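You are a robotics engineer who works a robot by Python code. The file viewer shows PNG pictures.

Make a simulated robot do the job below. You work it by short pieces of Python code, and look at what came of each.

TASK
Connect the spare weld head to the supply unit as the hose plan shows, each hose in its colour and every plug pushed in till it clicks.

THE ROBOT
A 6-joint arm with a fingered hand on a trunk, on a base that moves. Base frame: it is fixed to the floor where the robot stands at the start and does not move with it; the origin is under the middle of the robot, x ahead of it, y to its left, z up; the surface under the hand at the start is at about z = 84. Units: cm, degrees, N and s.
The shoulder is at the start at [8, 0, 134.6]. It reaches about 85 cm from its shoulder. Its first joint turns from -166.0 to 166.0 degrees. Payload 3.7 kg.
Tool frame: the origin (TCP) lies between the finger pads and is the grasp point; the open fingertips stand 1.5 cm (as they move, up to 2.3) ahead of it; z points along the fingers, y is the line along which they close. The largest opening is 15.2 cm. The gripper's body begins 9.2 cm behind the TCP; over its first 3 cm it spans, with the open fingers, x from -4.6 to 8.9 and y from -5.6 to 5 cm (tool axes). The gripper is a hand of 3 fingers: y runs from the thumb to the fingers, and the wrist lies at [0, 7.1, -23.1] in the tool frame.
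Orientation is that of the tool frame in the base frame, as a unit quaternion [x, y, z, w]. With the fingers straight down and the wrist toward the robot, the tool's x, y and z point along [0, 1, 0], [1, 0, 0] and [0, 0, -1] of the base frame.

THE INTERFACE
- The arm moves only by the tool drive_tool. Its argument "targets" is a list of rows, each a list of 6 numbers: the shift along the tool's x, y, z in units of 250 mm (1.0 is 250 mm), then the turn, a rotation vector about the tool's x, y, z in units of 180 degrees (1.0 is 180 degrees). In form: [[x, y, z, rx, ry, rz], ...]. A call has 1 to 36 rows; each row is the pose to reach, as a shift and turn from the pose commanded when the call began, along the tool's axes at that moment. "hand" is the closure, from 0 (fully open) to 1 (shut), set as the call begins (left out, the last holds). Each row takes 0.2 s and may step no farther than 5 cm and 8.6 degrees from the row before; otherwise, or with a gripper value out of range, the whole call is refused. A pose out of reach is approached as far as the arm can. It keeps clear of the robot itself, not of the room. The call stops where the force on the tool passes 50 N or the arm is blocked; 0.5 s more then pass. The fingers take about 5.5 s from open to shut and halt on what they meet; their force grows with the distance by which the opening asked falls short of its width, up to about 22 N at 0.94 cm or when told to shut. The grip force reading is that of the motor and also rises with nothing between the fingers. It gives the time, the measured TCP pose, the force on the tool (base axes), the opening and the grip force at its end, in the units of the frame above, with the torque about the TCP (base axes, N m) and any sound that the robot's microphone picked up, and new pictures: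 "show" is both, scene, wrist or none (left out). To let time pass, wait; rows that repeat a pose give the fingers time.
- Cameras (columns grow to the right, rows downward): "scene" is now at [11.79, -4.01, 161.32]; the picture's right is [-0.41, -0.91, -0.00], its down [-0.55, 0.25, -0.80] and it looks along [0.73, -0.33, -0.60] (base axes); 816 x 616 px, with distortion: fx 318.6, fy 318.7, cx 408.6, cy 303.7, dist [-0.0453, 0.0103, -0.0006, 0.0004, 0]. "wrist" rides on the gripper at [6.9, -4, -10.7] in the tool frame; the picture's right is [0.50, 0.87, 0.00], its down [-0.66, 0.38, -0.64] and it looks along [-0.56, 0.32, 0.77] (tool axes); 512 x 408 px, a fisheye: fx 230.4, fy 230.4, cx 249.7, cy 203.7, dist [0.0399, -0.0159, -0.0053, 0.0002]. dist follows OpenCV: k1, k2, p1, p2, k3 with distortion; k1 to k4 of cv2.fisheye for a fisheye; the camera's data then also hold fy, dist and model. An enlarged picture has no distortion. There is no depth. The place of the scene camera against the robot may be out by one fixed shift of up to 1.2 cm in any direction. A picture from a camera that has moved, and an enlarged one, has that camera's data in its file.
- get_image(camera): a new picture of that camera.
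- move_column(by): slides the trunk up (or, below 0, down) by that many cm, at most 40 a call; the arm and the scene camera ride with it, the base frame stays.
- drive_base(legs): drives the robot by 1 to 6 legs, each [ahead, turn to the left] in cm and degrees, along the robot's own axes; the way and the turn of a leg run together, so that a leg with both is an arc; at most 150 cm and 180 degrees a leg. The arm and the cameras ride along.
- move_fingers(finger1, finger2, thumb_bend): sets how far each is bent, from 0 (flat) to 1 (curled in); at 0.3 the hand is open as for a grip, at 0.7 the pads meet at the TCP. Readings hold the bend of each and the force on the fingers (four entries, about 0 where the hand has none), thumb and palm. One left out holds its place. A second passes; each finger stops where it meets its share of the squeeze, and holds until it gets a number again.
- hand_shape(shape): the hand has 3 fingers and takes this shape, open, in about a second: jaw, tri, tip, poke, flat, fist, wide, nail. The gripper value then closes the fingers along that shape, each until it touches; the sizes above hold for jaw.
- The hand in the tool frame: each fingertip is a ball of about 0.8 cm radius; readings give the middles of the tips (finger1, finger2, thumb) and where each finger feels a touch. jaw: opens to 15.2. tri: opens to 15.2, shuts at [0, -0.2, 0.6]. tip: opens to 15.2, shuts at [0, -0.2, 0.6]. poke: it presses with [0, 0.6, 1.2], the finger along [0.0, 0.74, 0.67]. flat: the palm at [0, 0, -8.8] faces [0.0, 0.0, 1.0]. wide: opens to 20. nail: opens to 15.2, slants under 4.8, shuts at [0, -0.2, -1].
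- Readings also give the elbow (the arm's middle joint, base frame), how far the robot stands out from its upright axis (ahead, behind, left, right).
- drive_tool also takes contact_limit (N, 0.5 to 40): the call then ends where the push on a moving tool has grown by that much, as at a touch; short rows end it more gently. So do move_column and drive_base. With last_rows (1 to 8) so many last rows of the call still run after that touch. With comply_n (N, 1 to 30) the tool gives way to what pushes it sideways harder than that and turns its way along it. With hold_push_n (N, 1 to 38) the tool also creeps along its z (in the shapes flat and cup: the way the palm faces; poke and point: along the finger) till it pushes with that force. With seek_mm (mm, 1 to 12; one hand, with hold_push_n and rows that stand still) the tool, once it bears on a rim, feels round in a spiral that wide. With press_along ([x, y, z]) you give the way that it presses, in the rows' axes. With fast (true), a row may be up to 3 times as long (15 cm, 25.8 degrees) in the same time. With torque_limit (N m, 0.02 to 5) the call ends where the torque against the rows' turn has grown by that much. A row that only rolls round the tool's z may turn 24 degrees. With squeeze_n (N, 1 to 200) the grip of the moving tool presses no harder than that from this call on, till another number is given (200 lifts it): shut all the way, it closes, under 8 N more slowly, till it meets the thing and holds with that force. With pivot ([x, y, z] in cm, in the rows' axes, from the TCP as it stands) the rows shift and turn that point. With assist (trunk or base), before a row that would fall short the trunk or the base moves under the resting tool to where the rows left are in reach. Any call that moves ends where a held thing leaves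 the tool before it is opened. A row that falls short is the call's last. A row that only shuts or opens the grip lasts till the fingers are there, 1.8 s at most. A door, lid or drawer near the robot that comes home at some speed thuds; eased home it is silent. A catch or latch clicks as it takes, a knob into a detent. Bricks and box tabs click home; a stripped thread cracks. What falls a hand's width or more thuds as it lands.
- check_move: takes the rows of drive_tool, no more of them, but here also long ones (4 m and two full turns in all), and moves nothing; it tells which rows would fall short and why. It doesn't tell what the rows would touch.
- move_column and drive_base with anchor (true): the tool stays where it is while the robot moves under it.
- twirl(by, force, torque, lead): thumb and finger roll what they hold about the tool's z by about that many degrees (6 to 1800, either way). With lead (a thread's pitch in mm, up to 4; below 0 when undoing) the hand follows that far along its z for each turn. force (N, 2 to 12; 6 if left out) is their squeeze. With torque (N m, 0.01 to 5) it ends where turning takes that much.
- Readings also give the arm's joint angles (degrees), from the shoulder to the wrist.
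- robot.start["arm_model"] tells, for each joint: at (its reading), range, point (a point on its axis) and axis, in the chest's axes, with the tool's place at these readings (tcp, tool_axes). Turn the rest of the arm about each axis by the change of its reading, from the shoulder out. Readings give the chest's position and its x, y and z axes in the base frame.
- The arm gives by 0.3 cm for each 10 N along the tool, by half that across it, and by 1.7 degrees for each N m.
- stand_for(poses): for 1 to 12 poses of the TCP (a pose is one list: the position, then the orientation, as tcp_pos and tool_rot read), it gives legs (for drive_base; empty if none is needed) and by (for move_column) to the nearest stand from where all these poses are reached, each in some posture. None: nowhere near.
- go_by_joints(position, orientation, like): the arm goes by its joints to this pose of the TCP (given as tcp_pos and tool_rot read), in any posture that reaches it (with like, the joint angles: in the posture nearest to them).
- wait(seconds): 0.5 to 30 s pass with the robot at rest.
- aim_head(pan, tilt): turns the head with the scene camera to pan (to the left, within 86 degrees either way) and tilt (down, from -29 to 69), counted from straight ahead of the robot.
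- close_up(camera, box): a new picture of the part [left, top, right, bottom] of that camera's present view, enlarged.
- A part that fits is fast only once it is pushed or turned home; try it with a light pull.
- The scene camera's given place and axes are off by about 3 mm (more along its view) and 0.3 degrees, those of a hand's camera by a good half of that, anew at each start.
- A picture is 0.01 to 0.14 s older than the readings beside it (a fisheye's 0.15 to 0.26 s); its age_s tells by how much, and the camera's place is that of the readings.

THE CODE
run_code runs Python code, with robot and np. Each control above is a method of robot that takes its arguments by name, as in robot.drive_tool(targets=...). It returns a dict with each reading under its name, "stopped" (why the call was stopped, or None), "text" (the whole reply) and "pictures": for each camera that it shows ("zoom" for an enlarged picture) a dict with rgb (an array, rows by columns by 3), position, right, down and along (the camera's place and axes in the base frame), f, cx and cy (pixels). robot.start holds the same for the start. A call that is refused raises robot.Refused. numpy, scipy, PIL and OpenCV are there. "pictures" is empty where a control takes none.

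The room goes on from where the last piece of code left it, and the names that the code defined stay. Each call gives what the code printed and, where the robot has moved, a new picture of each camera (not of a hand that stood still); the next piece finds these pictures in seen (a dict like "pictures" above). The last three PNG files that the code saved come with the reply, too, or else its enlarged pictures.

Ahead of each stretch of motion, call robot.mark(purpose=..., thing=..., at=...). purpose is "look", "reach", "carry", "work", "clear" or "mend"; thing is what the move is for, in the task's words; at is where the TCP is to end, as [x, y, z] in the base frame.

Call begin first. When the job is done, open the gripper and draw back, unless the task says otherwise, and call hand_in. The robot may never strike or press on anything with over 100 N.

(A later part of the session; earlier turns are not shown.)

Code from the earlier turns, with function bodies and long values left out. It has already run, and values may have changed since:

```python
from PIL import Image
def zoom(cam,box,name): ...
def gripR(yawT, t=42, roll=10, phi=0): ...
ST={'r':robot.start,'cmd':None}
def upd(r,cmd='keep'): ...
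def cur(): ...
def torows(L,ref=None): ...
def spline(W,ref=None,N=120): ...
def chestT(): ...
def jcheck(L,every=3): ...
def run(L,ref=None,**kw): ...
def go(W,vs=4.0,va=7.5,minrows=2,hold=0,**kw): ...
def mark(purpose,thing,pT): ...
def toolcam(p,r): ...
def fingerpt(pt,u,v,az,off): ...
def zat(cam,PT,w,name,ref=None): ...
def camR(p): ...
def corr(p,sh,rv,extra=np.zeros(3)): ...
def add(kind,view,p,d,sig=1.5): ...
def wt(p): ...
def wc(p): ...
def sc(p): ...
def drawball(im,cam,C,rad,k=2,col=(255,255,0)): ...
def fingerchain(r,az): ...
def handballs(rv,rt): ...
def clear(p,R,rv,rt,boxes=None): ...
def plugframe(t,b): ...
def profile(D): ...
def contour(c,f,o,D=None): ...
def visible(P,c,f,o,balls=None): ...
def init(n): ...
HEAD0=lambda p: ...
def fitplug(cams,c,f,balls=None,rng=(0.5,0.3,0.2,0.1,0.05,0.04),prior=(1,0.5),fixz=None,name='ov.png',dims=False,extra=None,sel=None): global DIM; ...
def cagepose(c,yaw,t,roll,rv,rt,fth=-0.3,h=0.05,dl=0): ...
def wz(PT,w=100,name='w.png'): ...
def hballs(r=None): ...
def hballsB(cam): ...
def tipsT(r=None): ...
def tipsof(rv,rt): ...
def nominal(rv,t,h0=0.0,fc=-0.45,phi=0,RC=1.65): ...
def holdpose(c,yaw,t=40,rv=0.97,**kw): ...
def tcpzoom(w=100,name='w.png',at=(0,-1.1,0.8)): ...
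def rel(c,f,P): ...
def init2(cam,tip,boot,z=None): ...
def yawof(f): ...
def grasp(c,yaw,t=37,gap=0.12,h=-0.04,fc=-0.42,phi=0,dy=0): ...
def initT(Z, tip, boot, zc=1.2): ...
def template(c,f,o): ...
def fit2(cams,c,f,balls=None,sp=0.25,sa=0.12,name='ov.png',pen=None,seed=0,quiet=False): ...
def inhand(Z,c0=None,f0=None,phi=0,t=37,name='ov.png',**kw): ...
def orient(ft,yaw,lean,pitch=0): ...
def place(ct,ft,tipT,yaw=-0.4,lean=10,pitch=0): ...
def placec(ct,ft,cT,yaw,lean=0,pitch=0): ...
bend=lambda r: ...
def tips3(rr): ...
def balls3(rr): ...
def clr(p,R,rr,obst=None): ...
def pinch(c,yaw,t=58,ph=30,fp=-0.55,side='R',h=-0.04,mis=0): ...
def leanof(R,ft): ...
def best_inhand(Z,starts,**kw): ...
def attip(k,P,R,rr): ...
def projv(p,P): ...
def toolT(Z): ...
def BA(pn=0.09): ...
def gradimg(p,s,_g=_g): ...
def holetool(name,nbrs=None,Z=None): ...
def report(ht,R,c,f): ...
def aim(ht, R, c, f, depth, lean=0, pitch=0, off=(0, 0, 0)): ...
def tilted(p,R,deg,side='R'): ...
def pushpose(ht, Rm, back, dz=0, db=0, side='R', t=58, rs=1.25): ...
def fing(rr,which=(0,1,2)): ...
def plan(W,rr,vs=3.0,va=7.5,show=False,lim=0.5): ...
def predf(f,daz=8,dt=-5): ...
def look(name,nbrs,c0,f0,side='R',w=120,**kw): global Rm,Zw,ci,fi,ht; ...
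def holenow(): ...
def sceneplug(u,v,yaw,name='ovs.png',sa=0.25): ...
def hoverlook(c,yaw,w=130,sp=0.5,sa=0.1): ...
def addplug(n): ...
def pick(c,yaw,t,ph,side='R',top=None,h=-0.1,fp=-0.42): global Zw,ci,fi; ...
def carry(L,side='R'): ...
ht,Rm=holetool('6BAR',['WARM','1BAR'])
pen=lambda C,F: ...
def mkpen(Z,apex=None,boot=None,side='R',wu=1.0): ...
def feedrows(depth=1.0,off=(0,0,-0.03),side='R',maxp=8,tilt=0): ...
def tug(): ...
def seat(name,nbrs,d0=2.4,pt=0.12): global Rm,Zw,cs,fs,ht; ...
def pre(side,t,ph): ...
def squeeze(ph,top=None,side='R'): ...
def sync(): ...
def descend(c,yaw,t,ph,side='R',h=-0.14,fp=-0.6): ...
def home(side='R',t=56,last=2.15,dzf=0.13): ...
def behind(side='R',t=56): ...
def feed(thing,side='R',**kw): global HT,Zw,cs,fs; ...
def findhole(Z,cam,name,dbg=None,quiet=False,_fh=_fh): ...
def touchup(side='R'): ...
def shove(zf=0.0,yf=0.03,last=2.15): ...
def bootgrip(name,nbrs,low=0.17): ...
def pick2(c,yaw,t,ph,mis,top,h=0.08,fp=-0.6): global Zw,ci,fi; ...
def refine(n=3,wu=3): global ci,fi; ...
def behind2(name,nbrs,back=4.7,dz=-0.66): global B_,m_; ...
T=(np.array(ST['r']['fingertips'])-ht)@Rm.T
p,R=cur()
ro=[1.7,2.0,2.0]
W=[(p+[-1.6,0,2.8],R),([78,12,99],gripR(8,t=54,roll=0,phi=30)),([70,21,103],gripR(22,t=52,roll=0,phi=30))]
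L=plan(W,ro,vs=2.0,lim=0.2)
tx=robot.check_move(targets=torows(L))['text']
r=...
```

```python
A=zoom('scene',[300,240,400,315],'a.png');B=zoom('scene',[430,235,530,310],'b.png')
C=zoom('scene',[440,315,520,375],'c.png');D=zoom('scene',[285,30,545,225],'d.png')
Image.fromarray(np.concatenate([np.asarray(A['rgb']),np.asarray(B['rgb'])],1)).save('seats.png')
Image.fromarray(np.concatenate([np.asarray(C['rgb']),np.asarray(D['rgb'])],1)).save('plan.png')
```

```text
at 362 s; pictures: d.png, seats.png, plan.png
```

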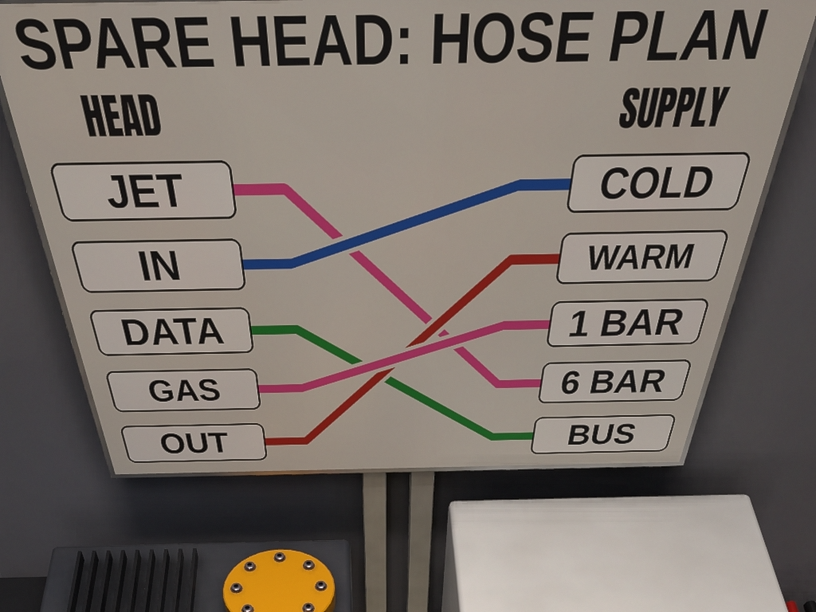

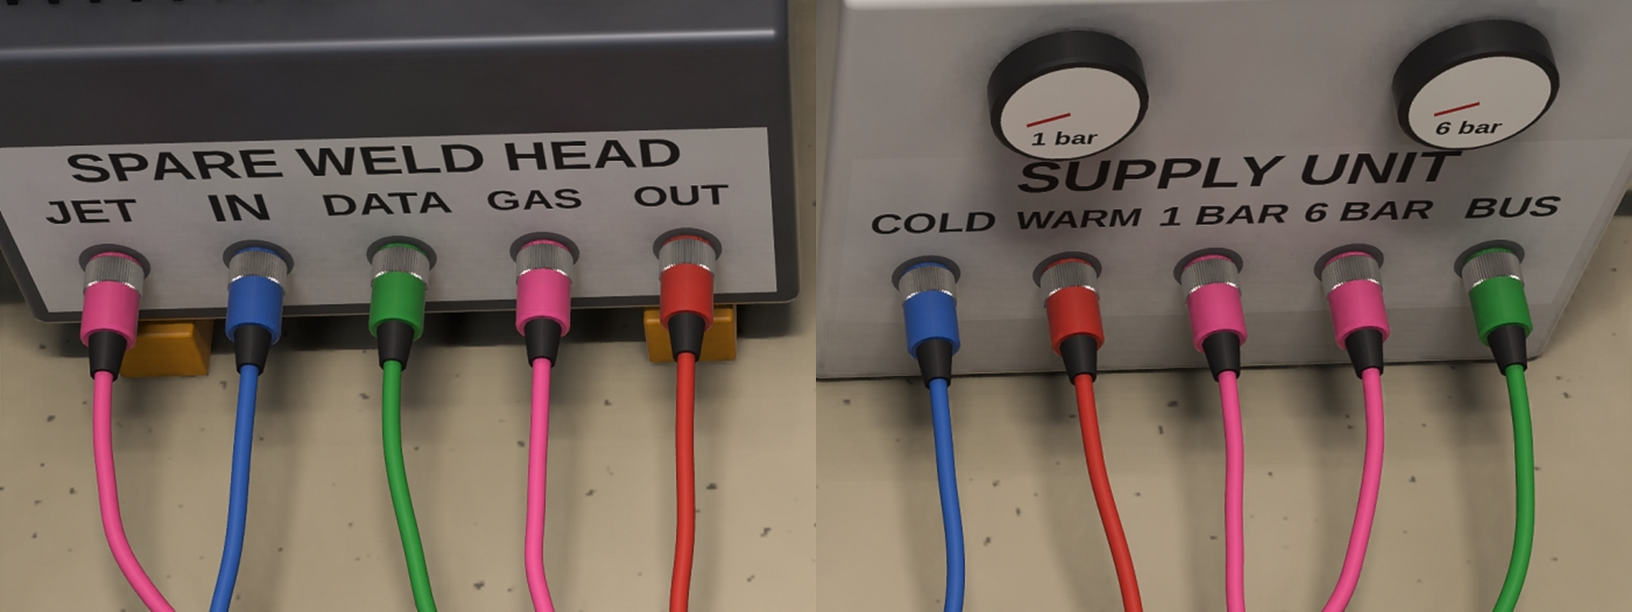

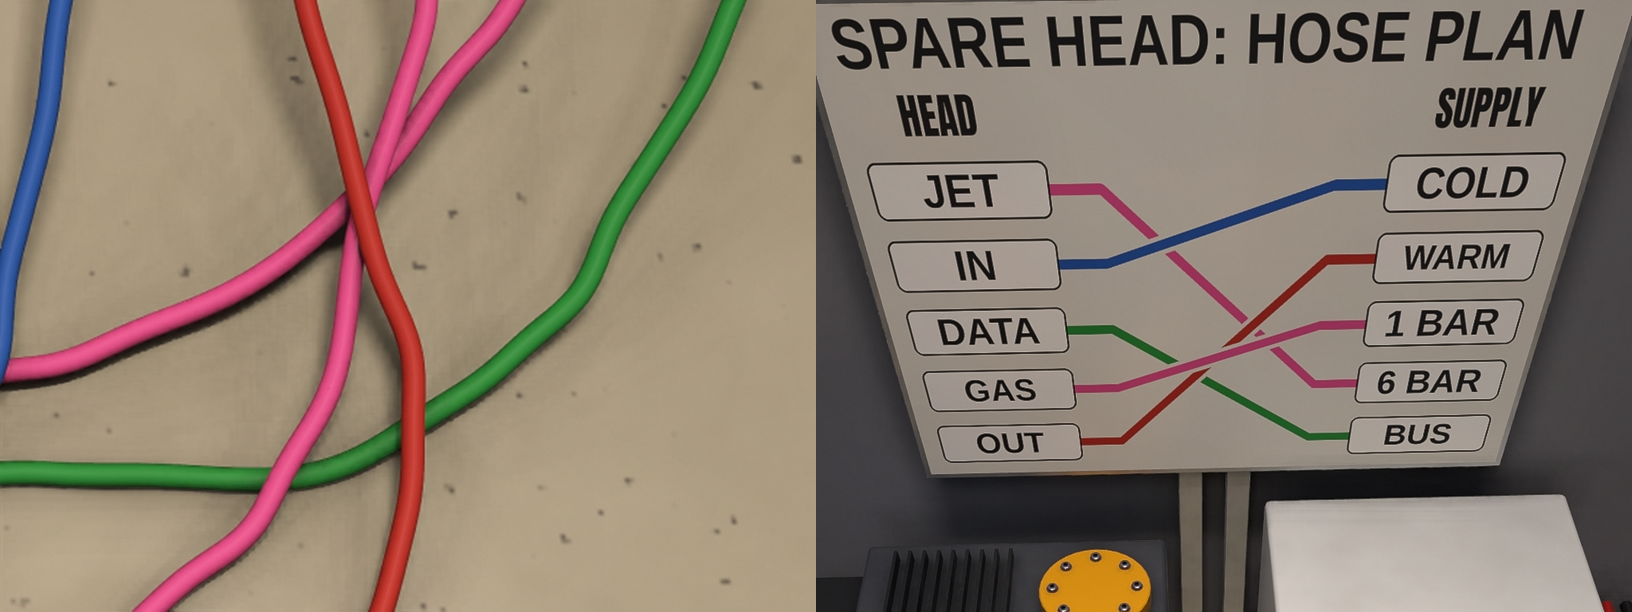

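Request:
hand_in()

```text
Handed in.
```

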